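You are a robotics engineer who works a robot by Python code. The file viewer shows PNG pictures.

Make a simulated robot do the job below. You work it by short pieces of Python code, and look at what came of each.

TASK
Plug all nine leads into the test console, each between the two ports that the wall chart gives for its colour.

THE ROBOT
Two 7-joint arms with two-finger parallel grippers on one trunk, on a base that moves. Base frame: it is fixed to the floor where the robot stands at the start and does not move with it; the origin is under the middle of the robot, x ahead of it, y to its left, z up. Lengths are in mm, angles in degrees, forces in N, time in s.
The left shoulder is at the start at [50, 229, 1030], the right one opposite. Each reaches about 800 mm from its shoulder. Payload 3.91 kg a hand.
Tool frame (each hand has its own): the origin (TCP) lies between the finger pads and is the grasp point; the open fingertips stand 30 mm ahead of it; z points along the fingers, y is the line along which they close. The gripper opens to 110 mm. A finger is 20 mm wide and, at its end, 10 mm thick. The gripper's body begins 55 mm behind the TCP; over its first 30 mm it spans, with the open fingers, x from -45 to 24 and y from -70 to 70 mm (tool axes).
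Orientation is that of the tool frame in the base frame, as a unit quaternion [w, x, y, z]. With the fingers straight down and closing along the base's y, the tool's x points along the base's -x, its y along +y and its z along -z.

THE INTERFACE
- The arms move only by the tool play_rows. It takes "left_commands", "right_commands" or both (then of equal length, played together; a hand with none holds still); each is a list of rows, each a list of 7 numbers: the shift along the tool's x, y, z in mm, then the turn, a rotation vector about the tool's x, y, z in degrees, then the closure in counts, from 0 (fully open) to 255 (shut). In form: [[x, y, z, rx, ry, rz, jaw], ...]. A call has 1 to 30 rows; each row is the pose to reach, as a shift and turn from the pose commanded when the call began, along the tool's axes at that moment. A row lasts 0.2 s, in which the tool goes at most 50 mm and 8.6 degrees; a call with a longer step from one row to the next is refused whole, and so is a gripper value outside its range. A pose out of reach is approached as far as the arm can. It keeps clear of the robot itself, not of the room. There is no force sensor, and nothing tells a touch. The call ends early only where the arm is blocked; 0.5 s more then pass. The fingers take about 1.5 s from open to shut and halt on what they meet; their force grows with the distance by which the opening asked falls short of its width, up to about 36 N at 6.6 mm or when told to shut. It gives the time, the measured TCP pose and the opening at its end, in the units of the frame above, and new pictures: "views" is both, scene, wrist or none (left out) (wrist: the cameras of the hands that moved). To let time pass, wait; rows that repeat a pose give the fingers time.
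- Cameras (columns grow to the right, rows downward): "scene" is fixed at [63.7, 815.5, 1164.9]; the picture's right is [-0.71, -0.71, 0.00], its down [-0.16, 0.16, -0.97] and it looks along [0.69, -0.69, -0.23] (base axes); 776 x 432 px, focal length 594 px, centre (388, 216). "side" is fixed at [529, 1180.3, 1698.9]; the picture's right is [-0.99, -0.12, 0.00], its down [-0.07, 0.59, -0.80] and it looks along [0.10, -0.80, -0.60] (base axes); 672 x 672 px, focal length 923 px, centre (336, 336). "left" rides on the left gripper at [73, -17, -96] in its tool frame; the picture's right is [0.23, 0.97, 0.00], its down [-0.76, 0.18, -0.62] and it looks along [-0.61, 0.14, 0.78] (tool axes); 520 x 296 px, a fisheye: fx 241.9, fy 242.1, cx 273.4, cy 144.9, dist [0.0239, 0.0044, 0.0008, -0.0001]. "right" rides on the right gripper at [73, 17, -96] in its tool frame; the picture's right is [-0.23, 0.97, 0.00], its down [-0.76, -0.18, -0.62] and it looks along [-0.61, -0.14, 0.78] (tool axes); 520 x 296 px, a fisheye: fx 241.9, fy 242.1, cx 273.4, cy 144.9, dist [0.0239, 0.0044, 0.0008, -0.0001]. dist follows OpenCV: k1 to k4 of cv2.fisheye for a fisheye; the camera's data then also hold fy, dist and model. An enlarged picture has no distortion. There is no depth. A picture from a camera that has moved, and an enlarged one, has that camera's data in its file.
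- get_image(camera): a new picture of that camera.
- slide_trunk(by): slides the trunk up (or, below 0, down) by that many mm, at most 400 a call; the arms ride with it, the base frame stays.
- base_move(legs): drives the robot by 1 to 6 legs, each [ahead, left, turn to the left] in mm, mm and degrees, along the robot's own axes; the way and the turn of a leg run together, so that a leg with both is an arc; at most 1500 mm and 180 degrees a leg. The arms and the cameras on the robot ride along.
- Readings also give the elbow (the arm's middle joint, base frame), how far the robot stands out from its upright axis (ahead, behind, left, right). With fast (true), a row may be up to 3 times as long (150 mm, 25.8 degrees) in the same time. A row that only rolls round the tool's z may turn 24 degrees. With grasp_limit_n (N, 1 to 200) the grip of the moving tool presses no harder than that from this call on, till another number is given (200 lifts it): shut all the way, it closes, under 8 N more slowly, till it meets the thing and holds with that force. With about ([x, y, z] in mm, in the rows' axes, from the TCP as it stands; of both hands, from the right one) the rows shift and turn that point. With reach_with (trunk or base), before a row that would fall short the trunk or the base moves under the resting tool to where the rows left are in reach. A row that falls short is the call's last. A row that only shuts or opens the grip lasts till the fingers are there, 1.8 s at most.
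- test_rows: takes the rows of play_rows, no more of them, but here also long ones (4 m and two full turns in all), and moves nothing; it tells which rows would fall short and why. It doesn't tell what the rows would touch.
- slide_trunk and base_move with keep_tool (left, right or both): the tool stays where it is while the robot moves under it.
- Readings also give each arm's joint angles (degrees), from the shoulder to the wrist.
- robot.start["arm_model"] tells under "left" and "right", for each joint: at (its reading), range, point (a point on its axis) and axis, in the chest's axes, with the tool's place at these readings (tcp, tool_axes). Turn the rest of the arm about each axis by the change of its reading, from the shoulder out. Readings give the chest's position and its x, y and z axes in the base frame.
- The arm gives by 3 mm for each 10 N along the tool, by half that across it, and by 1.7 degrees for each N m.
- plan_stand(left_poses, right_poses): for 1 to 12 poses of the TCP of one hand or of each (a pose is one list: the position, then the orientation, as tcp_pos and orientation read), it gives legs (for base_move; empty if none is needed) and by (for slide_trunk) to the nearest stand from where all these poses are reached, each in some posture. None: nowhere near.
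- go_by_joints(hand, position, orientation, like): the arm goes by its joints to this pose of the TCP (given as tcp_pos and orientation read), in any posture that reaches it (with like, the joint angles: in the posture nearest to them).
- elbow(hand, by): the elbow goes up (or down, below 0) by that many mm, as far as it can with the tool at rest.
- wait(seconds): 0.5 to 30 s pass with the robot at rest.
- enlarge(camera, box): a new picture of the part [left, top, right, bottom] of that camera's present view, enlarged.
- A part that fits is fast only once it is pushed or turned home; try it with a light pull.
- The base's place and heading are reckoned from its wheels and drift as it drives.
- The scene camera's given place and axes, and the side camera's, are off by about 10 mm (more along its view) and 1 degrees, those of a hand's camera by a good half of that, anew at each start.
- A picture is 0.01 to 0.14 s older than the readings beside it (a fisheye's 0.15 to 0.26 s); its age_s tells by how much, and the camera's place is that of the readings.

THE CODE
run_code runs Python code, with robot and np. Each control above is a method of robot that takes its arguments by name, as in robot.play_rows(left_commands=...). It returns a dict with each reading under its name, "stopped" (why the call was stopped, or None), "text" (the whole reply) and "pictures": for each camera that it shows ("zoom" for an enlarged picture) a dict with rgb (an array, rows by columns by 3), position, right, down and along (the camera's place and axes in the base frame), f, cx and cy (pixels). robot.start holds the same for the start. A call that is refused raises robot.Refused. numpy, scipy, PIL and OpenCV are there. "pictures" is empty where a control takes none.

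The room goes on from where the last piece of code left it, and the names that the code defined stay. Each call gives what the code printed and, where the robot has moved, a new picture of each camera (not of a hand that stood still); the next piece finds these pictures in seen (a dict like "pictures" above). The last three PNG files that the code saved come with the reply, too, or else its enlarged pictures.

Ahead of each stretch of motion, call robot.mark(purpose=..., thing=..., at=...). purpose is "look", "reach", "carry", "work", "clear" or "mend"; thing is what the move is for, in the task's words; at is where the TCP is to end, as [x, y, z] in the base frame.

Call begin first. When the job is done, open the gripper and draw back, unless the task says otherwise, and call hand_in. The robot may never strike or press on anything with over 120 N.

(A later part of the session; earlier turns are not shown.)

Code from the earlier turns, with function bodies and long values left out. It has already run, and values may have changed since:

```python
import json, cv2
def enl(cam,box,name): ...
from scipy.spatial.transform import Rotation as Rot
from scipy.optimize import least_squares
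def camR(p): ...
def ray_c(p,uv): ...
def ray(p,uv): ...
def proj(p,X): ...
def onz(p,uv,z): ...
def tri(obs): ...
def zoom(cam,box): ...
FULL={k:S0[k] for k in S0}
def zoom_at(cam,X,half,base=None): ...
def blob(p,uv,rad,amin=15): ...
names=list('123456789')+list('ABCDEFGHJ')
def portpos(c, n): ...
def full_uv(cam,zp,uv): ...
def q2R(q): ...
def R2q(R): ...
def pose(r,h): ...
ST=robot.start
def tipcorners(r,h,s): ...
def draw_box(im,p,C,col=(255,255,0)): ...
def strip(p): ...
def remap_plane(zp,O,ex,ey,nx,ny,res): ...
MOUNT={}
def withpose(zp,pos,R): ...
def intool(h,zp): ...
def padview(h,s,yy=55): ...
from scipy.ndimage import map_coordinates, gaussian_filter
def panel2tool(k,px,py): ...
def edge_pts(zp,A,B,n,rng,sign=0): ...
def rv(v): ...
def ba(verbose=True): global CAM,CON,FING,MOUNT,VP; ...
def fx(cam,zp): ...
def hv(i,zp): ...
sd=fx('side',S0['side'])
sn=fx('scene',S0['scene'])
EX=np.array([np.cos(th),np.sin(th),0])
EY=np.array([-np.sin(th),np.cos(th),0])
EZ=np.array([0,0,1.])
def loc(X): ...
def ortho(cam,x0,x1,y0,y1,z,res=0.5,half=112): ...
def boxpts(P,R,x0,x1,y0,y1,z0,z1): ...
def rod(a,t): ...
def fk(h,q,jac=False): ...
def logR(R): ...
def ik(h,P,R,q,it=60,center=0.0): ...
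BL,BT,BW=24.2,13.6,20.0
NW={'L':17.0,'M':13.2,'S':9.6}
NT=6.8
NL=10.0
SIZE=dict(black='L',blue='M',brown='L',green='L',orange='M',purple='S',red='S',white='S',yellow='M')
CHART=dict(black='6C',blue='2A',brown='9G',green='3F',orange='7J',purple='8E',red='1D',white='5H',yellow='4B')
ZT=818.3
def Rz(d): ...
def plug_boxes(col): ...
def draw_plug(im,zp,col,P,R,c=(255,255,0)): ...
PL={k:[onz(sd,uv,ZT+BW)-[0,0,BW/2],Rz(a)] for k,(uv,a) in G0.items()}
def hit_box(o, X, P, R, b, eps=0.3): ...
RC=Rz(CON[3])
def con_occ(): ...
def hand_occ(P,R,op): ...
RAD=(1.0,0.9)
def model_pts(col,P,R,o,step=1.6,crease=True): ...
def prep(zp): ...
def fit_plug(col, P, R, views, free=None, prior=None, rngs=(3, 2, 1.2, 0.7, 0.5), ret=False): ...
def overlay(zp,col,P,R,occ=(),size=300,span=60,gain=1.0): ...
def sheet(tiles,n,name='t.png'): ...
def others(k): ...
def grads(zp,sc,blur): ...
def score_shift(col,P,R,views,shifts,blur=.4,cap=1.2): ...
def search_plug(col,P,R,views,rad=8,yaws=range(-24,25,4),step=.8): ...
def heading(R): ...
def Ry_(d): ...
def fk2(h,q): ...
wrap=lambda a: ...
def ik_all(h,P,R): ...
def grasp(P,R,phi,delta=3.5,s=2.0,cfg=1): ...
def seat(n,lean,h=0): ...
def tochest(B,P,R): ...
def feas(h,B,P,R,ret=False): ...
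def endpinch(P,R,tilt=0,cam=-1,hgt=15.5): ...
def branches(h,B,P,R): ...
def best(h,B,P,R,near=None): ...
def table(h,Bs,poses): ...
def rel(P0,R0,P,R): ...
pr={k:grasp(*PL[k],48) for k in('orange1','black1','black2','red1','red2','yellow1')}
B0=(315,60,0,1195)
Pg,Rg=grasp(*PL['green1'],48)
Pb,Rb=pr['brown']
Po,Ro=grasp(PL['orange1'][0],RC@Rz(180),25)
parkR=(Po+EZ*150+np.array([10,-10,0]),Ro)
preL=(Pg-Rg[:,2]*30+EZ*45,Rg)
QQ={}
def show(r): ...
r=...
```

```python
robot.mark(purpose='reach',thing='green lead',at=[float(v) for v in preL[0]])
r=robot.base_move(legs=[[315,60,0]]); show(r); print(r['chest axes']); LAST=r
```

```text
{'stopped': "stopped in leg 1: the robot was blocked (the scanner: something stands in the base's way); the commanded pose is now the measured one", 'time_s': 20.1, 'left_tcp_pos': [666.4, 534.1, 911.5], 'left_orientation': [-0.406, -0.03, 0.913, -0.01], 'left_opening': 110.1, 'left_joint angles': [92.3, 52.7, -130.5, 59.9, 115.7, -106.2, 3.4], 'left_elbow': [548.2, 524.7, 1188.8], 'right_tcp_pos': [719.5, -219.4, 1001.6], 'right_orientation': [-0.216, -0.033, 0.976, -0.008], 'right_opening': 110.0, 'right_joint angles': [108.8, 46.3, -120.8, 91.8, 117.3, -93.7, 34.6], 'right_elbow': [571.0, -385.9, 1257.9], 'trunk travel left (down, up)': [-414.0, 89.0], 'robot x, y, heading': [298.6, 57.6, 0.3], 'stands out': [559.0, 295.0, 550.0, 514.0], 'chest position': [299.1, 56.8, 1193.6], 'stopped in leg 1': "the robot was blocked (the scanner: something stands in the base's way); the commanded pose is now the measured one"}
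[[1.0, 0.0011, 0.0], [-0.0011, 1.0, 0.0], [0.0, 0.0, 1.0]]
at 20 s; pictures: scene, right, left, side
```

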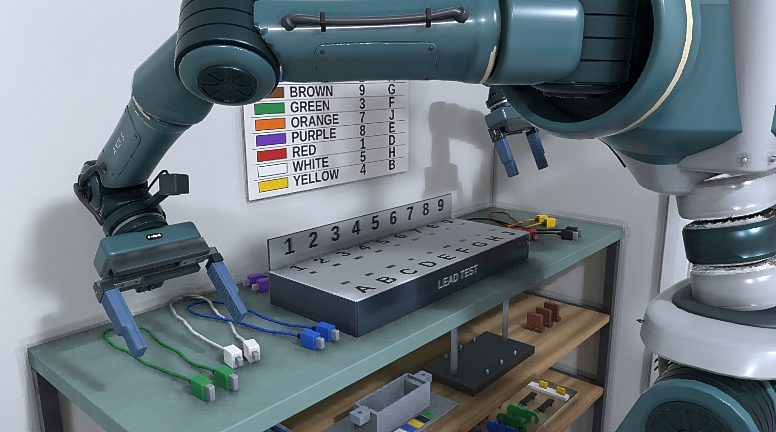

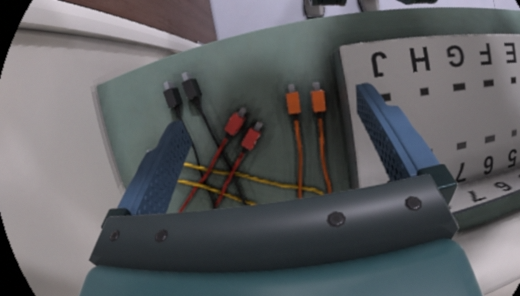

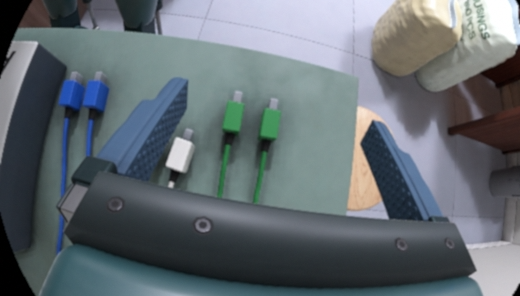

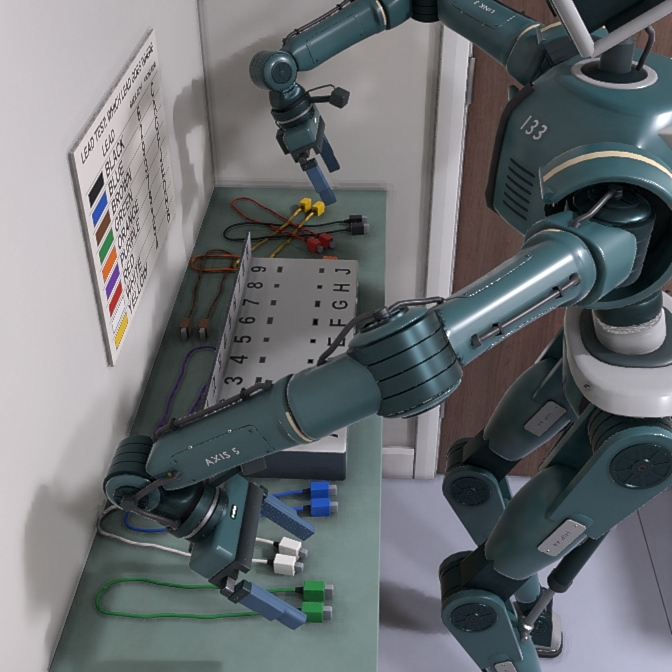

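```python
TW=[np.zeros(3),np.eye(3)]   # world = TW[1]@base + TW[0]
CHEST=[np.array([298.8,57.2,1194.]),Rz(-0.06)]
def rpose(r,h):
    P,R=pose(r,h); p,rr,E,W=fk2(h,r[h+'_joint angles']); Rc=np.array(r['chest axes']).T
    c=np.array(r['chest position']); 
    P2=c+Rc@p; R2=Rc@rr
    return P*.65+P2*.35, R@Rot.from_rotvec(logR(R.T@R2)*.5).as_matrix()
def wpose(r,h):
    P,R=rpose(r,h); return TW[1]@P+TW[0],TW[1]@R
def hcam(h,zp,P,R): m=MOUNT[h]; return withpose(zp,P+R@m[0],R@m[1])
def hzoom(h,X,P,R,half=22):
    b=hcam(h,FULL[h],P,R); u,v=proj(b,X)[0]
    if not(-5<u<525 and -5<v<301): return None
    u=min(max(u,half),520-half); v=min(max(v,half),296-half)
    return hcam(h,zoom(h,[u-half,v-half,u+half,v+half]),P,R)
PW={'S':10.5,'M':14.0,'L':17.9}
PSZ={n:SIZE[c] for c in CHART for n in CHART[c]}
FILLED={}
def port_obs(h,P,R,op,which=None,rad=6,tiles=None,extra=()):
    o=P+R@MOUNT[h][0]; occ=hand_occ(P,R,op)+con_occ()[1:]+list(extra)+[(*seat(n,1),b) for n in FILLED for b in plug_boxes(FILLED[n])[:1]]; out=[]
    for n in which or names:
        if n in FILLED: continue
        X=portpos(CON,n); w=PW[PSZ[n]]/2+2; C=np.array([X+EX*a*6+EY*b*w for a in(-1,1) for b in(-1,1)])
        if any(hit_box(o,C,*ob,-1).any() for ob in occ): continue
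        if (X-o)@(R@MOUNT[h][1][:,2])/np.linalg.norm(X-o)<.45 or (o[2]-X[2])/np.linalg.norm(X-o)<.13: continue
        d=np.linalg.norm(X-o); zp=hzoom(h,X,P,R,max(22,242*22/d))
        if zp is None: continue
        res=.1; n_=int((w+rad)*2/res); m_=int((6+rad)*2/res); O=X+EY*(w+rad)+EX*(6+rad)
        im=remap_plane(zp,O,-EY,-EX,n_,m_,res); g=im.astype(np.float32).mean(2)
        ww=int(round((PW[PSZ[n]]+.5)/res)); hh=int(round(8.2/res)); T=np.ones((hh+30,ww+30),np.float32); T[15:-15,15:-15]=0; T=cv2.GaussianBlur(T,(0,0),3)
        cc_=cv2.matchTemplate(g,T,cv2.TM_CCOEFF_NORMED); _,mx,_,(i,j)=cv2.minMaxLoc(cc_)
        sub=g[j:j+T.shape[0],i:i+T.shape[1]]; hi=np.median(sub[T>.99]); lo=np.median(sub[T<.01]); wt=np.clip((hi-sub)/(hi-lo+1e-6)*2-.4,0,1)
        yy,xx=np.mgrid[:sub.shape[0],:sub.shape[1]]; c=np.array([(wt*xx).sum(),(wt*yy).sum()])/max(wt.sum(),1e-6)+[i+.5,j+.5]
        good=mx>.9 and np.abs(c-[i+T.shape[1]/2,j+T.shape[0]/2]).max()<2.5
        if tiles is not None:
            cv2.circle(im,(int(c[0]),int(c[1])),4,(0,255,0) if good else(255,0,0),-1); cv2.putText(im,'%s %.2f'%(n,mx),(3,24),0,.9,(255,255,0),2); tiles.append(cv2.resize(im,(130,100),interpolation=cv2.INTER_AREA))
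        if good:
            Y=O-EY*c[0]*res-EX*c[1]*res; out.append((n,ray_c(zp,proj(zp,Y)[0])))
    return out
def pnp(h,P,R,obs,sp=1.0,sr=.15):
    m=MOUNT[h]; X=np.array([portpos(CON,n) for n,_ in obs]); D=np.array([d for _,d in obs])
    def f(x):
        p,r=P+x[:3],rv(x[3:])@R; c=(X-(p+r@m[0]))@(r@m[1]); return np.r_[np.cross(c,D).ravel()/.05,x[:3]/sp,x[3:]/sr]
    s=least_squares(f,np.zeros(6),loss='soft_l1',f_scale=2); x=s.x
    return P+x[:3],rv(x[3:])@R,dict(x=x,sd=np.sqrt(np.diag(np.linalg.inv(s.jac.T@s.jac))),rms=float(np.sqrt((s.fun[:-6]**2).mean())*.05))
P,R=wpose(LAST,'right'); tiles=[]; ob=port_obs('right',P,R,110,rad=12,tiles=tiles); sheet(tiles,9)
P2,R2,inf=pnp('right',P,R,ob,10,1); print([n for n,_ in ob],inf)
```

```text
['5', '6', '7', 'E', 'F', 'G', 'H'] {'x': array([-0.09, -0.74,  0.92,  0.07,  0.06, -0.14]), 'sd': array([0.18, 0.09, 0.35, 0.05, 0.05, 0.02]), 'rms': 0.024623698340705297}
at 20 s; pictures: t.png
```

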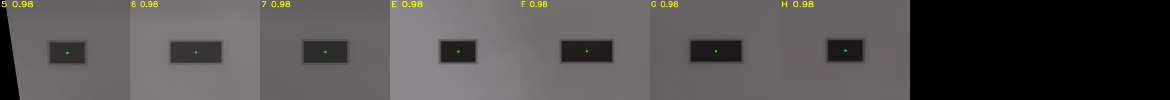

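```python
P,R=wpose(LAST,'left'); tiles=[]
for k in('green1','green2','white2','blue1','blue2'):
    zp=hzoom('left',PL[k][0],P,R,30); occ=others(k)+con_occ()+hand_occ(P,R,110)
    p,r,inf=fit_plug(k[:-1],*PL[k],[(zp,occ)],prior=[5,5,3,.5,.5,3]); print(k,p-PL[k][0],inf); tiles.append(overlay(zp,k[:-1],p,r,occ))
for cam in('side','scene'):
    for s in(1,-1):
        C=tipcorners({'left_tcp_pos':P,'left_orientation':R2q(R),'left_opening':110},'left',s)
        zp=fx(cam,zoom_at(cam,C.mean(0),56,fx(cam,FULL[cam]))); im=zp['rgb'].copy(); draw_box(im,zp,C); c=proj(zp,C.mean(0))[0]
        tiles.append(cv2.getRectSubPix(im,(300,300),(float(c[0]),float(c[1]))))
sheet(tiles,5)
```

```text
green1 [-5.05  0.6  -7.2 ] {'x': array([ 4.99, -0.88, -7.21, -1.18, -0.03,  0.23]), 'sd': array([0.61, 0.21, 1.68, 0.39, 0.49, 0.35]), 'rms': 0.16745856602052892, 'n': 66}
green2 [-1.18 -0.61  3.14] {'x': array([ 1.23,  0.56,  3.13, -0.51,  0.04,  1.02]), 'sd': array([0.48, 0.06, 1.34, 0.32, 0.48, 0.24]), 'rms': 0.11958934391316461, 'n': 67}
Traceback (most recent call last):
  File "code33", line 5, in <module>
    p,r,inf=fit_plug(k[:-1],*PL[k],[(zp,occ)],prior=[5,5,3,.5,.5,3]); print(k,p-PL[k][0],inf); tiles.append(overlay(zp,k[:-1],p,r,occ))
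            ~~~~~~~~^^^^^^^^^^^^^^^^^^^^^^^^^^^^^^^^^^^^^^^^^^^^^^^^
  File "code19", line 69, in fit_plug
    s=least_squares(f,x); x=s.x
  File "code19", line 67, in f
    P,R=pose_(x); r=[((proj(zp,P+m@R.T)-q)*n).sum(1)/sc/.25 for zp,m,q,n,w,sc in D]; r=np.concatenate(r); w=np.concatenate([d[4] for d in D])
                                                                                       ~~~~~~~~~~~~~~^^^
ValueError: need at least one array to concatenate
at 20 s; pictures: 176_zoom.png, 177_zoom.png, 178_zoom.png
```

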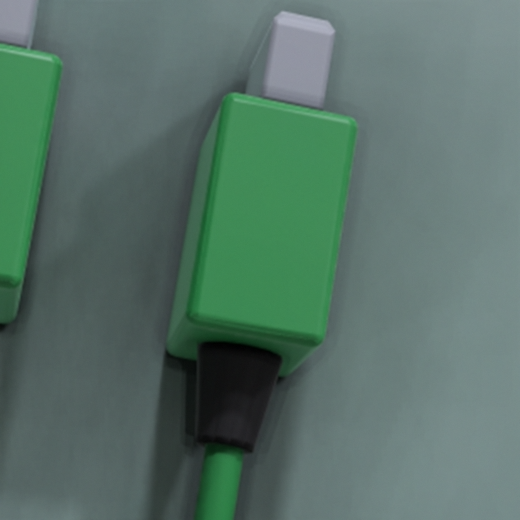

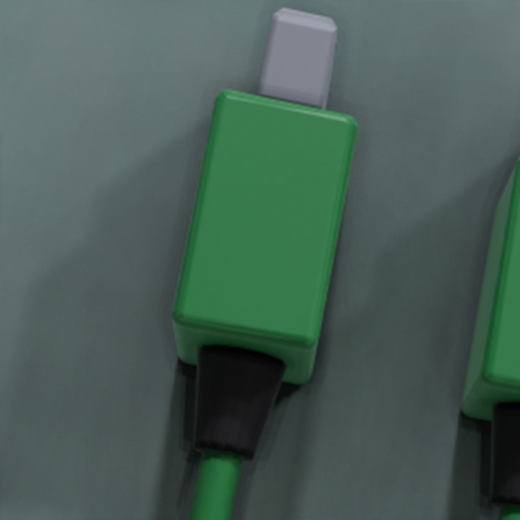

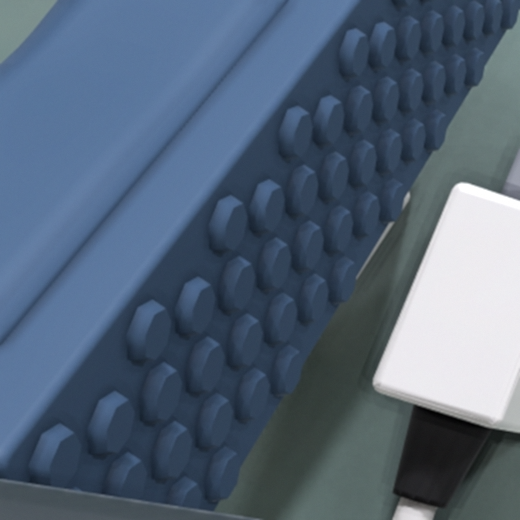

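```python
tiles=[]
for k in('green1','green2','white1','blue1','blue2'):
    zp=hzoom('left',PL[k][0],P,R,38); occ=others(k)+con_occ()+hand_occ(P,R,110)
    p,r,s=search_plug(k[:-1],*PL[k],[(zp,occ)],rad=5,yaws=[0],step=.4)
    p,r,inf=fit_plug(k[:-1],p,r,[(zp,occ)],prior=[5,5,1.5,.3,.3,3],rngs=(.8,.5,.4)); print(k,p-PL[k][0],s,inf); tiles.append(overlay(zp,k[:-1],p,r,occ,span=50))
for cam in('side','scene'):
    for s in(1,-1):
        C=tipcorners({'left_tcp_pos':P,'left_orientation':R2q(R),'left_opening':110},'left',s)
        zp=fx(cam,zoom_at(cam,C.mean(0),56,fx(cam,FULL[cam]))); im=zp['rgb'].copy(); draw_box(im,zp,C); c=proj(zp,C.mean(0))[0]
        tiles.append(cv2.getRectSubPix(im,(300,300),(float(c[0]),float(c[1]))))
sheet(tiles,5)
```

```text
green1 [-2.08 -0.76  0.66] 0.7250779078017581 {'x': array([-0.51,  0.19,  0.66,  0.21,  0.02,  0.14]), 'sd': array([0.34, 0.11, 0.93, 0.24, 0.29, 0.29]), 'rms': 0.11089504411533554, 'n': 66}
green2 [-1.68 -0.65  1.89] 0.8754880294902764 {'x': array([-0.53, -0.3 ,  1.89, -0.39, -0.01,  1.  ]), 'sd': array([0.36, 0.06, 1.  , 0.24, 0.29, 0.26]), 'rms': 0.12675847838859172, 'n': 67}
white1 [-1.98 -1.02  0.46] 0.9359102959296332 {'x': array([-0.18, -0.4 ,  0.46, -0.29,  0.05,  0.31]), 'sd': array([0.08, 0.17, 0.65, 0.25, 0.29, 0.28]), 'rms': 0.07198287698102686, 'n': 55}
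blue1 [-1.73 -0.13  0.94] 0.9031356399649543 {'x': array([-0.61, -0.78,  0.94, -0.28,  0.05,  1.06]), 'sd': array([0.25, 0.42, 0.64, 0.25, 0.27, 0.3 ]), 'rms': 0.13836581272059728, 'n': 90}
blue2 [-1.45  0.21  1.62] 0.907866146531962 {'x': array([-0.57, -1.11,  1.63, -0.12,  0.01,  0.08]), 'sd': array([0.26, 0.48, 0.58, 0.25, 0.26, 0.31]), 'rms': 0.10970792968123995, 'n': 89}
at 20 s; pictures: t.png
```

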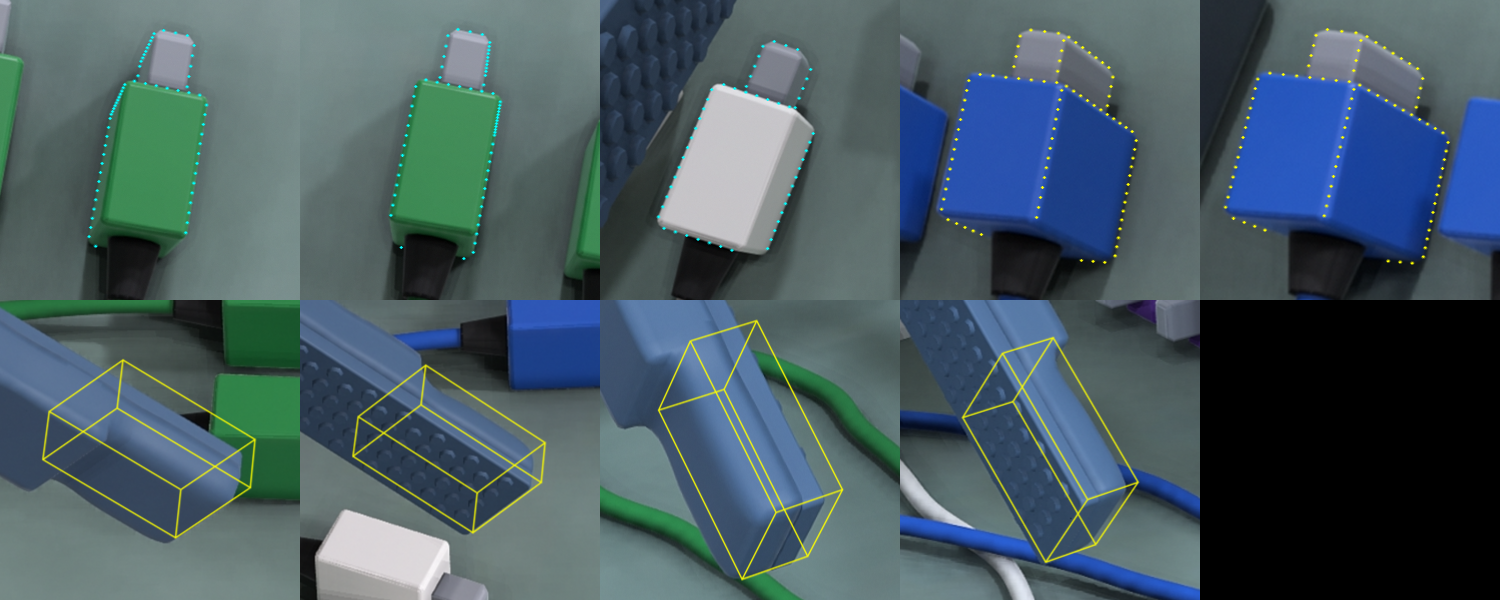

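```python
from scipy.interpolate import PchipInterpolator, CubicSpline
from scipy.spatial.transform import RotationSpline
TW[1]=Rz(-0.13); c_=np.array([720,-220,1000.]); TW[0]=c_-TW[1]@c_+[0,-0.4,0]
def stand(r=None):
    r=r or LAST; c=TW[1]@np.array(r['chest position'])+TW[0]; return (c[0],c[1],-0.19,c[2])
WC={'left':[P+np.array([1.9,.6,-1.0]),Rz(-.13)@R],'right':[P2,R2]}
JAW={'left':0,'right':0}
def cnt(op): return float(np.clip(255*(1-op/110.),0,255))
def tip(P,R): return P+30*R[:,2]
def path(h,wps,vmax=46,wmax=8.2,nmin=2,acc=.34,start=None,vend=None):
    """wps: list of (P,R) TCP poses in the world; smooth path of the fingertip point"""
    W=[tuple(start or WC[h])]+[tuple(w[:2]) for w in wps]
    T=np.array([tip(*w) for w in W]); Rs=Rot.from_matrix([w[1] for w in W])
    seg=[max(np.linalg.norm(T[i+1]-T[i])/46,(Rs[i].inv()*Rs[i+1]).magnitude()*57.3/8.2,1e-3)**.75 for i in range(len(W)-1)]
    s=np.r_[0,np.cumsum(seg)]; fp=PchipInterpolator(s,T) 
    q=Rs.as_quat()
    for i in range(1,len(q)):
        if q[i]@q[i-1]<0: q[i]*=-1
    fq=PchipInterpolator(s,q)
    def at(u):
        r=Rot.from_quat(fq(u)); R=r.as_matrix(); return fp(u)-30*R[...,2],R,r
    u=np.linspace(0,s[-1],800); P,R,r=at(u)
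    c=np.maximum(np.linalg.norm(np.diff(P,axis=0),axis=1)/vmax,(r[:-1].inv()*r[1:]).magnitude()*57.3/wmax); c=np.r_[0,np.cumsum(c+1e-9)]; Ltot=c[-1]
    for n in range(nmin,200):
        k=np.arange(n); v=np.minimum(1,np.minimum((k+1)*acc*1.3,(n-k)*acc if vend is None else vend+(n-1-k)*acc))
        if v.sum()>=Ltot: break
    d=np.cumsum(v)/v.sum()*Ltot; P,R,_=at(np.interp(d,c,u)); return list(zip(P,R))
def rows_of(P0,R0,poses,jaw):
    jw=jaw if hasattr(jaw,'__len__') else [jaw]*len(poses)
    return [[float(v) for v in rel(P0,R0,*p)]+[float(j)] for p,j in zip(poses,jw)]
def box_samples(b,step=6):
    g=[np.linspace(b[2*i],b[2*i+1],max(2,int((b[2*i+1]-b[2*i])/step)+1)) for i in range(3)]
    X=np.array(np.meshgrid(*g,indexing='ij')).reshape(3,-1).T
    return X[((X==np.array(b[0::2]))|(X==np.array(b[1::2]))).any(1)]
def hand_pts(h,op):
    o=op/2; D={}
    D['finger']=np.vstack([box_samples(b,4)*[1,s,1] for s in(1,-1) for b in((-10,10,o,o+10,3,30),(-11.5,11.5,o,o+14.5,-55,3))])
    D['rail']=np.vstack([box_samples((-23,23,-55,55,-106,-55)),box_samples((-46,-23,-25,25,-105,-66))])
    D['cam']=MOUNT[h][0]+box_samples((-14,14,-14,14,-28,0))@MOUNT[h][1].T
    a=np.radians(np.arange(0,360,20)); D['flange']=np.array([[36*np.cos(t),36*np.sin(t),z] for t in a for z in(-108,-125,-150)])
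    return D
def sdf_box(X,P,R,b):
    q=np.abs((X-P)@R-(np.array(b[0::2])+b[1::2])/2)-(np.array(b[1::2])-b[0::2])/2
    return np.linalg.norm(np.maximum(q,0),axis=1)+np.minimum(q.max(1),0)
WALL=248.; SIGNB=129.5
def obstacles(skip=()):
    O={'table':(CON[:3],RC,(-105,260,-800,335,-100,ZT-CON[2])),'console':(CON[:3],RC,(-60,130,-431,38,-56,0)),'sign':(CON[:3],RC,(122,SIGNB,-431,38,0,50)),
       'wall':(CON[:3],RC,(WALL,400,-1000,1000,-500,900)),'chart':(CON[:3],RC,(243,300,-431,-14,84,390)),'sidewall':(CON[:3],RC,(-900,400,-1000,-790,-500,900))}
    for n in FILLED:
        if n not in skip: O['plug'+n]=(*seat(n,1),(-BL/2-9,BL/2,-BT/2,BT/2,-10,10))
    for k in PL:
        if k not in skip: O[k]=(*PL[k],(-BL/2,BL/2+4,-BT/2,BT/2,-10,10))
    return O
def clearance(h,poses,op,skip=(),lim=15,held=None,sub=3):
    D=hand_pts(h,op); O=obstacles(skip); out={}
    if held is not None: D['plug']=held[0]+box_samples((-BL/2,BL/2+NL,-BT/2,BT/2,-10,10),4)@held[1].T
    PS=[]
    for (a,b) in zip([poses[0]]+poses[:-1],poses):
        for t in np.arange(1,sub+1)/sub: PS.append((a[0]+(b[0]-a[0])*t,a[1]@Rot.from_rotvec(logR(a[1].T@b[1])*t).as_matrix()))
    for i,(P,R) in enumerate(PS):
        for part,X in list(D.items())+[('wrist',None)]:
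            Xw=P+X@R.T if X is not None else (P-190*R[:,2])[None]
            for nm,ob in O.items():
                if np.linalg.norm(ob[0]-P)>260 and ob[0] is not CON and nm not in('table','console','sign','wall','chart','sidewall'): continue
                d=sdf_box(Xw,*ob).min()-(55 if X is None else 0)
                if d<lim and d<out.get((part,nm),(1e9,))[0]: out[(part,nm)]=(round(float(d),1),i//sub)
    return out
def joints_along(h,poses):
    B=stand(); q=np.array(LAST[h+'_joint angles']); out=[]
    for p in poses:
        Q,E,m=ik_all(h,*tochest(B,*p))
        if len(Q)==0: out.append(None); continue
        i=(np.linalg.norm(Q-q,axis=1)+np.clip(25-m,0,None)*.8).argmin(); out.append((Q[i],m[i],np.abs(Q[i]-q).max())); q=Q[i]
    bad=[i for i,o in enumerate(out) if o is None]; g=[o for o in out if o]
    return 'ik: min margin %.0f, max step %.0f, end %s, none at %s'%(min(o[1] for o in g),max(o[2] for o in g),np.round(g[-1][0]).astype(int),bad)
def check(h,poses,op,skip=(),held=None,test=True):
    print(len(poses),'rows;',joints_along(h,poses)); print('  clear:',clearance(h,poses,op,skip,held=held))
    if test:
        ps=poses if len(poses)<=30 else [poses[int(round(i))] for i in np.linspace(0,len(poses)-1,30)]
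        print('  test:',robot.test_rows(**{h+'_commands':rows_of(*WC[h],ps,JAW[h])})['text'])
LOG=[]
def play(h,poses,jaw=None,quiet=False,**kw):
    global LAST
    jw=JAW[h] if jaw is None else jaw; jw=list(jw) if hasattr(jw,'__len__') else [jw]*len(poses)
    nch=int(np.ceil(len(poses)/30)); idx=np.array_split(np.arange(len(poses)),nch)
    for ii in idx:
        ps=[poses[i] for i in ii]; r=robot.play_rows(**{h+'_commands':rows_of(*WC[h],ps,[jw[i] for i in ii])},**kw); LAST=r
        JAW[h]=jw[ii[-1]]; P,R=wpose(r,h)
        if r['stopped']:
            print('STOPPED',r['stopped']); WC[h]=[P,R]; print(r['text']); return False
        WC[h]=[ps[-1][0].copy(),ps[-1][1].copy()]; e=P-WC[h][0]; LOG.append((h,r))
        if not quiet or np.linalg.norm(e)>4:
            print('t %.1f read-cmd'%r['time_s'],e,np.degrees(logR(R@WC[h][1].T)),'open',r[h+'_opening'],'q',np.round(r[h+'_joint angles']).astype(int),'elb',np.round(r[h+'_elbow']).astype(int),'chest z',r['chest position'][2])
        extra=[k for k in r if k not in KEYS]
        if extra: print('EXTRA',{k:r[k] for k in extra})
        if np.linalg.norm(e)>12: print('FAR OFF'); print(r['text']); return False
    return True
KEYS=set(ST.keys())
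def mark(purpose,thing,P): robot.mark(purpose=purpose,thing=thing,at=[float(v) for v in TW[1].T@(np.array(P)-TW[0])])
G=grasp(*PL['green2'],48); ps=path('left',[(G[0]+EZ*28-G[1][:,2]*5,G[1])],nmin=7); check('left',ps,20,('green2',))
print(clearance('left',[G],20,('green2',)), clearance('left',[grasp(*seat('3',1),48)],13.6))
```

```text
7 rows; ik: min margin 10, max step 3, end [  88   50 -130   61  118 -102    6], none at []
  clear: {('finger', 'green1'): (11.8, 6)}
  test: every row is in reach
{('finger', 'table'): (-0.2, 0), ('finger', 'green1'): (3.1, 0), ('finger', 'white1'): (2.2, 0)} {('finger', 'console'): (4.8, 0), ('rail', 'sign'): (9.3, 0)}
at 20 s; pictures: scene, side
```

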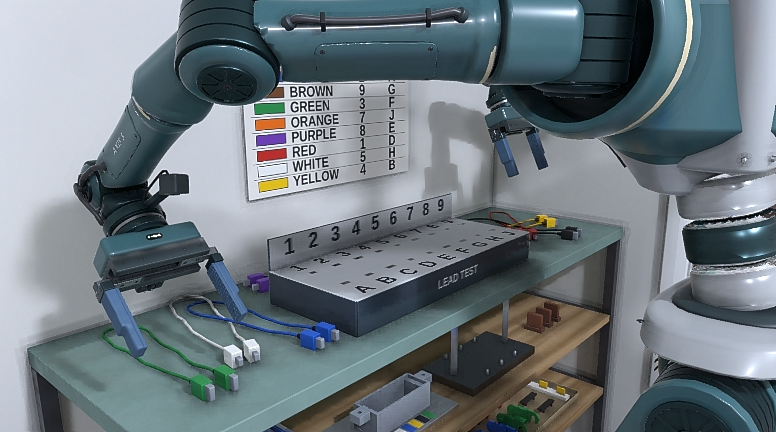

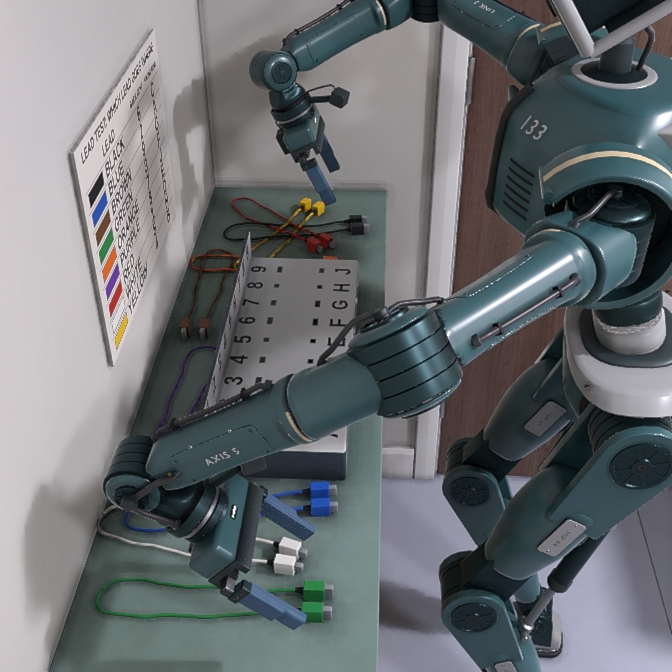

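```python
def grasp(P,R,phi,a0=1.5,gap=2.0,hw=10.):
    a,u=R[:,0],R[:,2]; f=np.radians(phi); d=-np.cos(f)*u+np.sin(f)*a; x=np.sin(f)*u+np.cos(f)*a
    return P+a0*a+(-hw+gap+10*np.sin(f))*u-30*d,np.stack([x,np.cross(d,x),d],1)
def flat(P,R): return np.r_[P[:2],ZT+10],Rz(heading(R))
G=grasp(*flat(*PL['green2']),48)
mark('reach','green lead',G[0])
ps=path('left',[(G[0]+EZ*24-G[1][:,2]*5,G[1])],nmin=7); play('left',ps,cnt(20))
P,R=WC['left']; tiles=[]
for k in('green1','green2'):
    zp=hzoom('left',PL[k][0],P,R,50); occ=others(k)+con_occ()+hand_occ(P,R,LAST['left_opening'])
    p,r,s=search_plug(k[:-1],*PL[k],[(zp,occ)],rad=4,yaws=[0],step=.4)
    p,r,inf=fit_plug(k[:-1],p,r,[(zp,occ)],prior=[5,5,1.5,.3,.3,3],rngs=(.8,.5,.4)); print(k,p-PL[k][0],s,inf); tiles.append(overlay(zp,k[:-1],p,r,occ,500,span=60))
sheet(tiles,2)
```

```text
t 21.7 read-cmd [-0.63 -0.96  0.69] [ 0.01 -0.15  0.14] open 20.0 q [  88   51 -129   62  117 -102    7] elb [ 556  514 1174] chest z 1193.6
EXTRA {"left joints allow a turn about the tool's z of": [180.0, -170.0]}
green1 [ 0.64 -1.42 -0.72] 0.7882298959892864 {'x': array([ 0.17,  0.22, -0.72, -0.02,  0.03, -0.46]), 'sd': array([0.58, 0.55, 1.35, 0.3 , 0.3 , 0.88]), 'rms': 0.1421683720604436, 'n': 20}
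green2 [ 0.86 -1.3   0.31] 0.6901595619052295 {'x': array([-0.05,  0.11,  0.31,  0.07,  0.  ,  1.08]), 'sd': array([0.54, 0.23, 1.29, 0.29, 0.3 , 0.33]), 'rms': 0.080921357698002, 'n': 37}
at 22 s; pictures: scene, left, side, t.png
```

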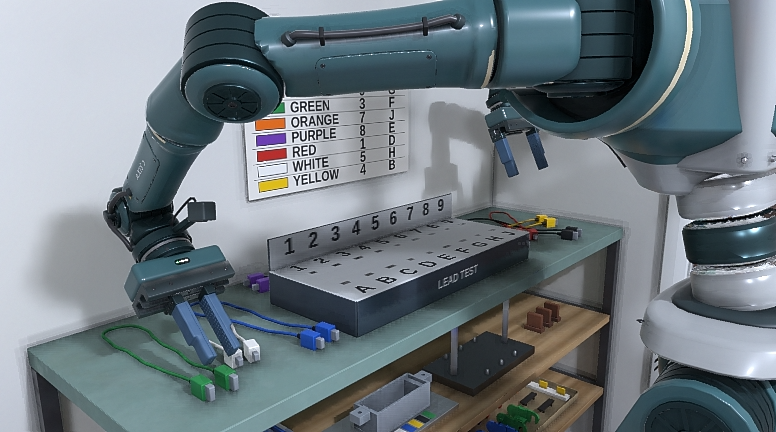

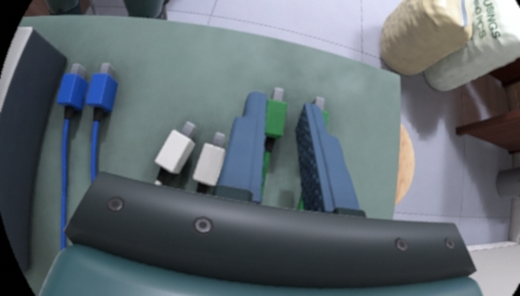

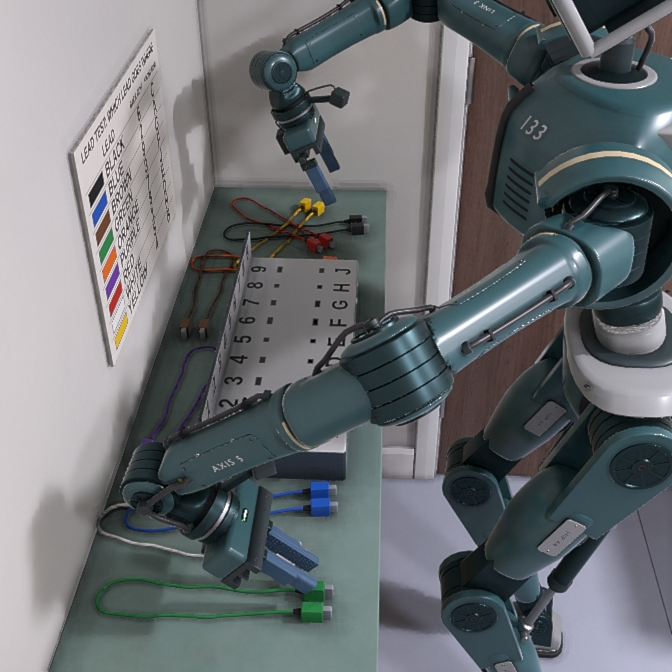

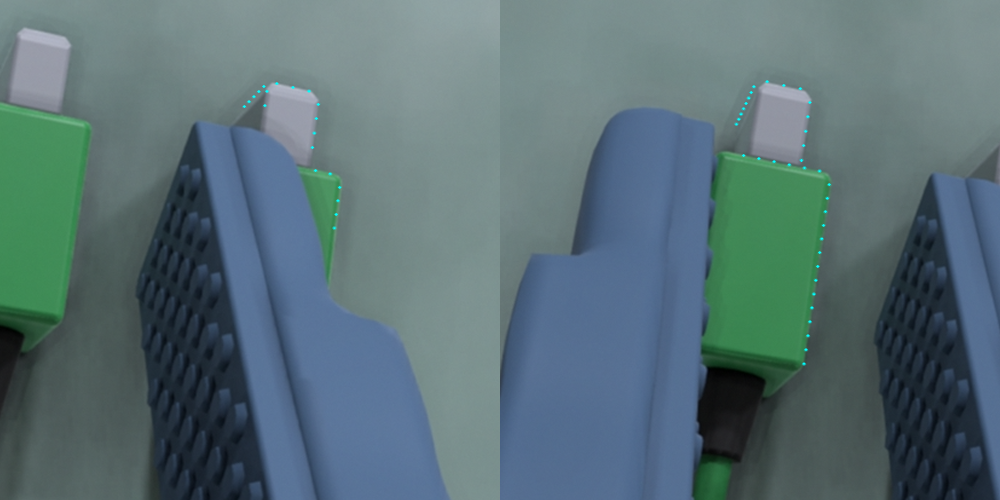

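```python
KEYS|={"left joints allow a turn about the tool's z of","right joints allow a turn about the tool's z of"}
WC['left'][0]=WC['left'][0]+[-.8,1.3,0]
ps=path('left',[G],vmax=12); print(len(ps))
play('left',ps+[G],[cnt(20)]*len(ps)+[255])
def look_plug(h,col,P,R,Pp,Rp,half=50):
    return hzoom(h,Pp+Rp[:,0]*4,P,R,half)
P,R=WC['left']; k='green2'
V=[(hzoom('left',PL[k][0],P,R,50),others(k)+hand_occ(P,R,13.6))]
for cam in('side','scene'): V.append((fx(cam,zoom_at(cam,PL[k][0],56,fx(cam,FULL[cam]))),others(k)+hand_occ(P,R,13.6)))
tiles=[overlay(zp,'green',*PL[k],oc,500,span=70) for zp,oc in V]; sheet(tiles,3)
```

```text
4
t 23.4 read-cmd [ 1.27 -2.76  0.03] [-0.02 -0.04  0.19] open 12.7 q [  82   49 -126   59  116 -100    6] elb [ 561  512 1153] chest z 1193.3
at 23 s; pictures: scene, left, side, t.png
```

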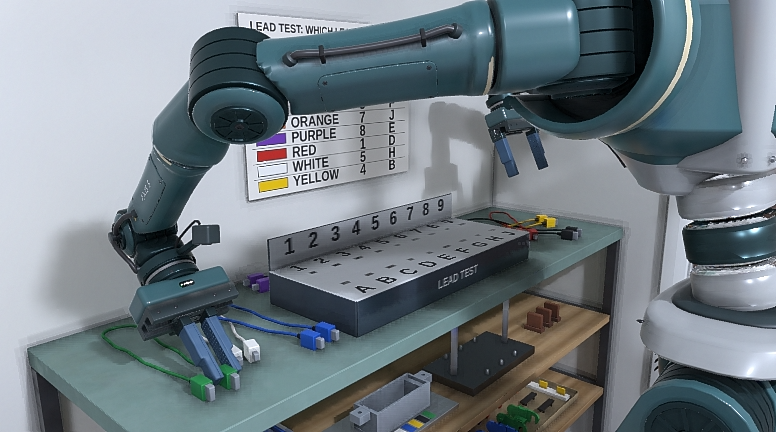

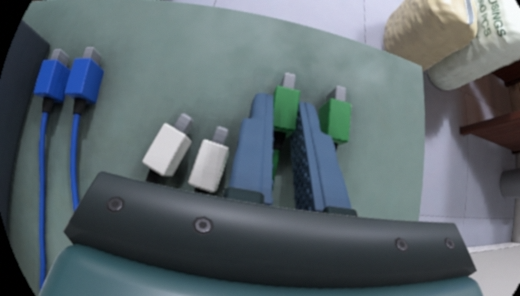

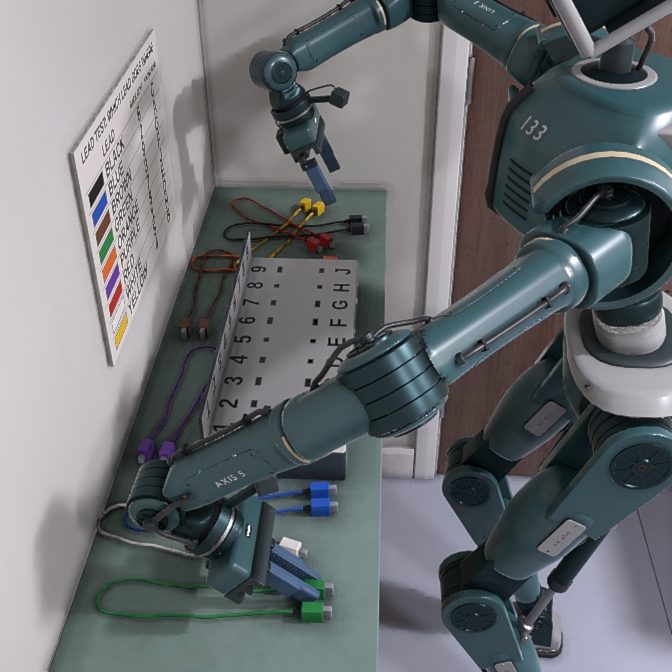

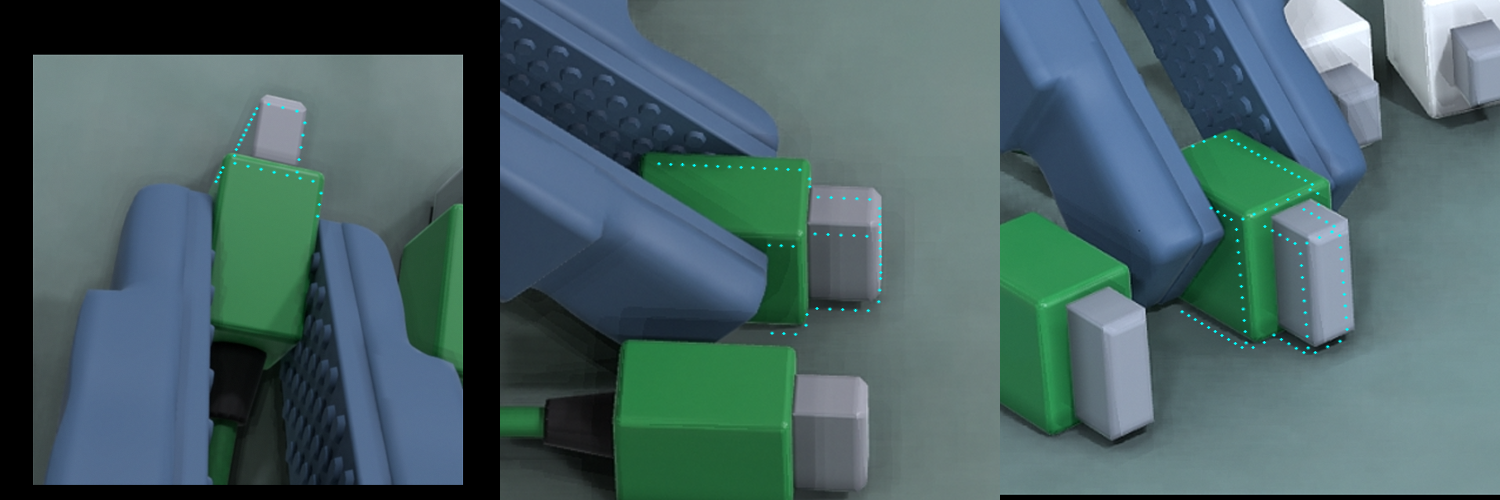

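```python
def hand_occ(P,R,op):
    o=op/2; L=[]
    for s in (1,-1):
        y=sorted([s*(o+.1),s*(o+10)]); L.append((P,R,(-9.8,9.8,y[0],y[1],2,30.0)))
        y=sorted([s*(o+.1),s*(o+14.5)]); L.append((P,R,(-10.5,10.5,y[0],y[1],-55,4)))
    return L+[(P,R,(-24,24,-56,56,-108,-54)),(P,R,(-46,-23,-26,26,-106,-65)),(P,R,(-40,40,-40,40,-230,-105))]
I3=np.eye(3); O3=np.zeros(3)
def nominal_inhand(phi,**kw):
    P,R=grasp(O3,I3,phi,**kw); return -R.T@P,R.T
def inhand(h,col,p0,r0,prior=(1.5,.15,1.,.3,1.,.3),search=True,op=BT,tiles=None):
    zp=hzoom(h,p0+r0[:,0]*5,O3,I3,40); occ=hand_occ(O3,I3,op)
    if search:
        sh=np.array([r0[:,0]*a for a in np.arange(-4,4.1,.25)]); s=score_shift(col,p0,r0,[(zp,occ)],sh); p0=p0+sh[s.argmax()]
    p,r,inf=fit_plug(col,p0,r0,[(zp,occ)],prior=prior,rngs=(1.0,.6,.4))
    if tiles is not None: tiles.append(overlay(zp,col,p,r,occ,500,span=44))
    return p,r,inf,zp
p0,r0=nominal_inhand(48); tiles=[]
p,r,inf,zp=inhand('left','green',p0,r0,tiles=tiles); print('in hand',p,'off',r0.T@(p-p0),np.degrees(logR(r0.T@r)),inf)
Pw,Rw,inf=fit_plug('green',PL['green2'][0]+[0,-1.6,0],PL['green2'][1],V[1:],prior=[3,3,1,2,2,3],rngs=(1,.6,.4)); print('world',Pw,Pw-PL['green2'][0],np.degrees(logR(flat(*PL['green2'])[1].T@Rw)),inf)
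Ph=Pw-WC['left'][1]@p; print('hand - cmd',Ph-WC['left'][0])
tiles+=[overlay(zp,'green',Pw,Rw,oc,500,span=50) for zp,oc in V[1:]]; sheet(tiles,3)
```

```text
in hand [ 0.34  0.1  29.32] off [ 1.23 -0.1   0.14] [-0.07  0.73 -0.11] {'x': array([-0.02, -0.1 ,  0.14, -0.07,  0.73, -0.11]), 'sd': array([0.23, 0.11, 0.49, 0.28, 0.64, 0.26]), 'rms': 0.13936843281330266, 'n': 45}
world [641.09 503.47 828.55] [-0.12 -0.64  0.48] [-0.88 -1.54  1.47] {'x': array([ 0.06, -0.96,  0.49, -1.34, -1.26,  1.48]), 'sd': array([0.09, 0.19, 0.14, 0.59, 0.37, 0.52]), 'rms': 0.12304281827358232, 'n': 123}
hand - cmd [ 1.11 -0.67  0.11]
at 23 s; pictures: t.png
```

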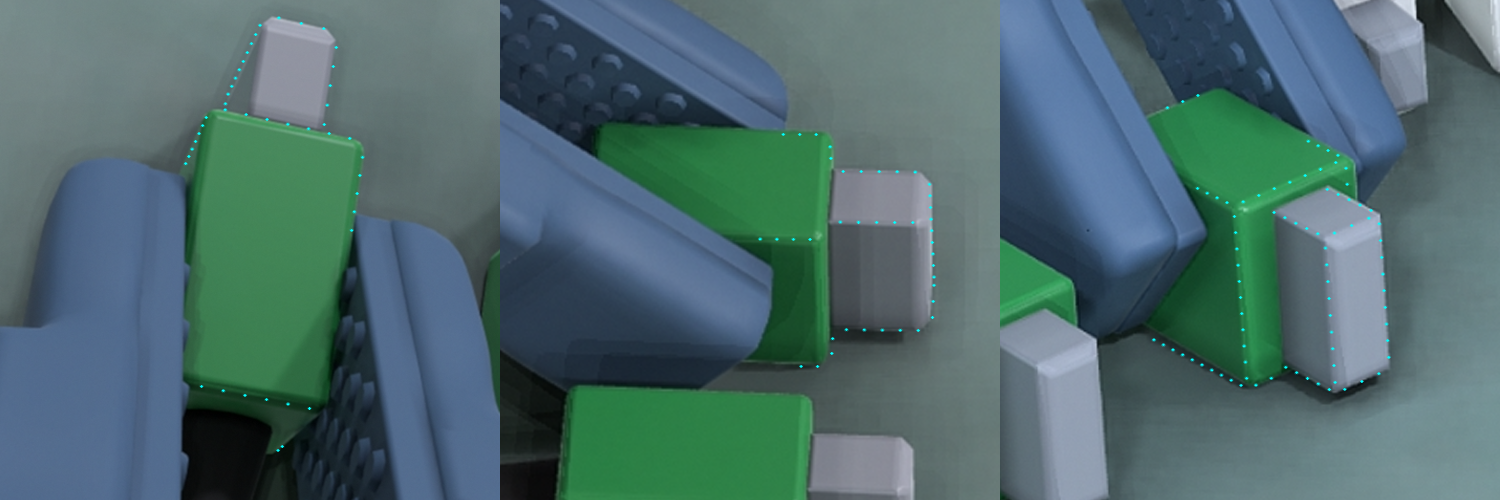

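```python
def getdims(): return np.array([BL,BT,BW,NL,NT,NW['S'],NW['M'],NW['L'],RAD[0],RAD[1]])
def setdims(d):
    global BL,BT,BW,NL,NT,RAD
    BL,BT,BW,NL,NT=d[:5]; NW.update(S=d[5],M=d[6],L=d[7]); RAD=(d[8],d[9])
def measure_edges(col,P,R,zp,occ,rg=.5):
    g=prep(zp); o=zp['position']; M=model_pts(col,P,R,o); d0=getdims(); dM=[]
    for i in range(len(d0)):
        d=d0.copy(); d[i]+=1e-4; setdims(d); M2=model_pts(col,P,R,o); dM.append((M2[:,:3]-M[:,:3])/1e-4 if M2.shape==M.shape else M[:,:3]*0)
    setdims(d0); dM=np.stack(dM,2)
    X=P+M[:,:3]@R.T; vis=np.ones(len(M),bool)
    for ob in occ: vis&=~hit_box(o,X,*ob,-0.5)
    uv=proj(zp,X); H,W=g.shape[:2]; vis&=(uv[:,0]>4)&(uv[:,0]<W-4)&(uv[:,1]>4)&(uv[:,1]<H-4)&(M[:,6]>.9)
    M,X,uv,dM=M[vis],X[vis],uv[vis],dM[vis]
    if len(M)==0: return None
    t=proj(zp,X+M[:,3:6]@R.T*.1)-uv; t/=np.linalg.norm(t,axis=1)[:,None]; n=np.stack([-t[:,1],t[:,0]],1)
    sc=zp['f']/((P-o)@zp['along']); ss=np.arange(-rg*sc-2,rg*sc+2.01,.25); pr=0
    for k in(-.4,0,.4):
        q=uv[:,None]+t[:,None]*k*sc+ss[None,:,None]*n[:,None]-.5
        pr=pr+np.stack([map_coordinates(g[...,c],[q[...,1],q[...,0]],order=1,mode='nearest') for c in range(3)],-1)/3
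    d=gaussian_filter(np.linalg.norm(np.gradient(pr,axis=1),axis=2),(0,3)); i=d.argmax(1); ok=(i>0)&(i<len(ss)-1); w=np.clip(d[np.arange(len(i)),i]*2*max(1,sc/8)/.15,0,1)*ok
    return zp,M[:,:3],dM,uv+ss[i][:,None]*n,n,w,sc
SETS=[]
PL_,RL_=WC['left'][0]+[1.1,-.7,.1],WC['left'][1]
for k in('green1','white1','white2','blue1','blue2','orange1','orange2','red1','red2','black1','black2'):
    h='left' if k[:-1] in('green','white','blue') else 'right'; Ph,Rh=(PL_,RL_) if h=='left' else WC['right']; occ=others(k)+con_occ()
    V=[(hzoom(h,PL[k][0],Ph,Rh,42 if h=='left' else 26),occ+hand_occ(Ph,Rh,13.6 if h=='left' else 110))]
    if k[:-1] in('blue','red','black') or k=='green1': V.append((fx('side',zoom_at('side',PL[k][0],56,sd)),occ+hand_occ(PL_,RL_,13.6)))
    if k[:-1] in('blue','black') or k in('green1','white2'): V.append((fx('scene',zoom_at('scene',PL[k][0],56,sn)),occ+hand_occ(PL_,RL_,13.6)))
    for v in V:
        p,r,s=search_plug(k[:-1],*PL[k],[v],rad=3,yaws=[0],step=.3); SETS.append([k,p,r,v])
for it in range(3):
    D=[]
    for S_ in SETS:
        k,p,r,v=S_
        p,r,inf=fit_plug(k[:-1],p,r,[v],prior=[1,1,.3,.3,.3,1.5],rngs=(.7,.5)); S_[1],S_[2]=p,r; D.append(measure_edges(k[:-1],p,r,*v))
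    def f(x):
        out=[]
        for i,((k,p,r,v),(zp,m,dM,q,n,w,sc)) in enumerate(zip(SETS,D)):
            y=x[10+6*i:16+6*i]; pp=p+y[:3]; rr=rv(y[3:])@r
            out+=[np.sqrt(w)*((proj(zp,pp+(m+dM@x[:10])@rr.T)-q)*n).sum(1)/sc/.15,(pp-PL[k][0])/1.0,np.degrees(logR(rr@PL[k][1].T))/[.7,.7,1.5]]
        return np.r_[np.concatenate(out),x[:10]/.5]
    s=least_squares(f,np.zeros(10+6*len(SETS)),loss='cauchy',f_scale=1.5); setdims(getdims()+s.x[:10]); print(getdims())
print(np.sqrt(np.diag(np.linalg.inv(s.jac.T@s.jac)))[:10])
sheet([overlay(v[0],k[:-1],p,r,v[1],260,span=44) for k,p,r,v in SETS],6)
for k,p,r,v in SETS: print(k,p-PL[k][0],np.degrees(logR(r@PL[k][1].T)))
```

```text
[24.01 14.06 20.18 10.    6.55  9.71 13.   16.87  1.22  0.56]
[24.   14.07 20.16 10.01  6.55  9.75 13.01 16.82  1.19  0.55]
[23.97 14.04 20.15 10.02  6.52  9.77 13.02 16.84  1.15  0.55]
[0.05 0.07 0.08 0.03 0.06 0.14 0.11 0.1  0.12 0.12]
green1 [-0.48  1.31 -0.37] [ 0.08 -0.57 -0.69]
green1 [-0.1   0.26  0.12] [-0.04  0.2  -0.1 ]
green1 [ 0.6  -0.14 -0.07] [-0.06  0.87 -0.76]
white1 [-0.43  0.73 -0.14] [-0.15 -0.13  0.18]
white2 [-0.42  0.94  0.2 ] [-0.22  0.05 -0.49]
white2 [ 0.71 -0.36 -0.24] [-0.05  0.62 -0.58]
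blue1 [-0.58  1.5   0.56] [ 0.75 -0.18  0.55]
blue1 [-0.19  0.36  0.12] [0.06 0.01 0.43]
blue1 [ 0.37 -0.19 -0.06] [-0.16  0.84 -1.5 ]
blue2 [-0.9   0.65 -0.1 ] [-0.45  0.37 -0.2 ]
blue2 [-0.14  0.21  0.01] [-0.29  0.02  0.16]
blue2 [ 0.17 -0.16 -0.1 ] [-0.19  0.9  -1.65]
orange1 [-0.41 -0.19  0.11] [-0.18  0.23  0.09]
orange2 [ 3.24 -0.27  0.21] [-0.59  0.31  0.03]
red1 [-0.28 -0.25  0.  ] [ 0.02 -0.35  0.12]
red1 [-0.03 -0.22  0.05] [ 0.08 -0.32 -1.05]
red2 [-0.17 -0.2  -0.08] [ 0.14 -0.51 -0.4 ]
red2 [-0.05  0.06  0.11] [ 0.08 -0.87 -1.2 ]
black1 [-0.14 -0.54 -0.17] [-0.24 -0.46  0.26]
black1 [-0.29  0.02 -0.1 ] [-0.39  0.52 -0.35]
black1 [ 0.39 -0.41 -0.31] [ 0.08 -0.16  1.81]
black2 [-0.18 -0.54 -0.2 ] [-0.   -0.39  0.21]
black2 [-0.09 -0.26  0.06] [-0.22 -0.02 -0.08]
black2 [ 0.25 -0.39 -0.22] [ 0.29 -0.07 -0.46]
at 23 s; pictures: t.png
```

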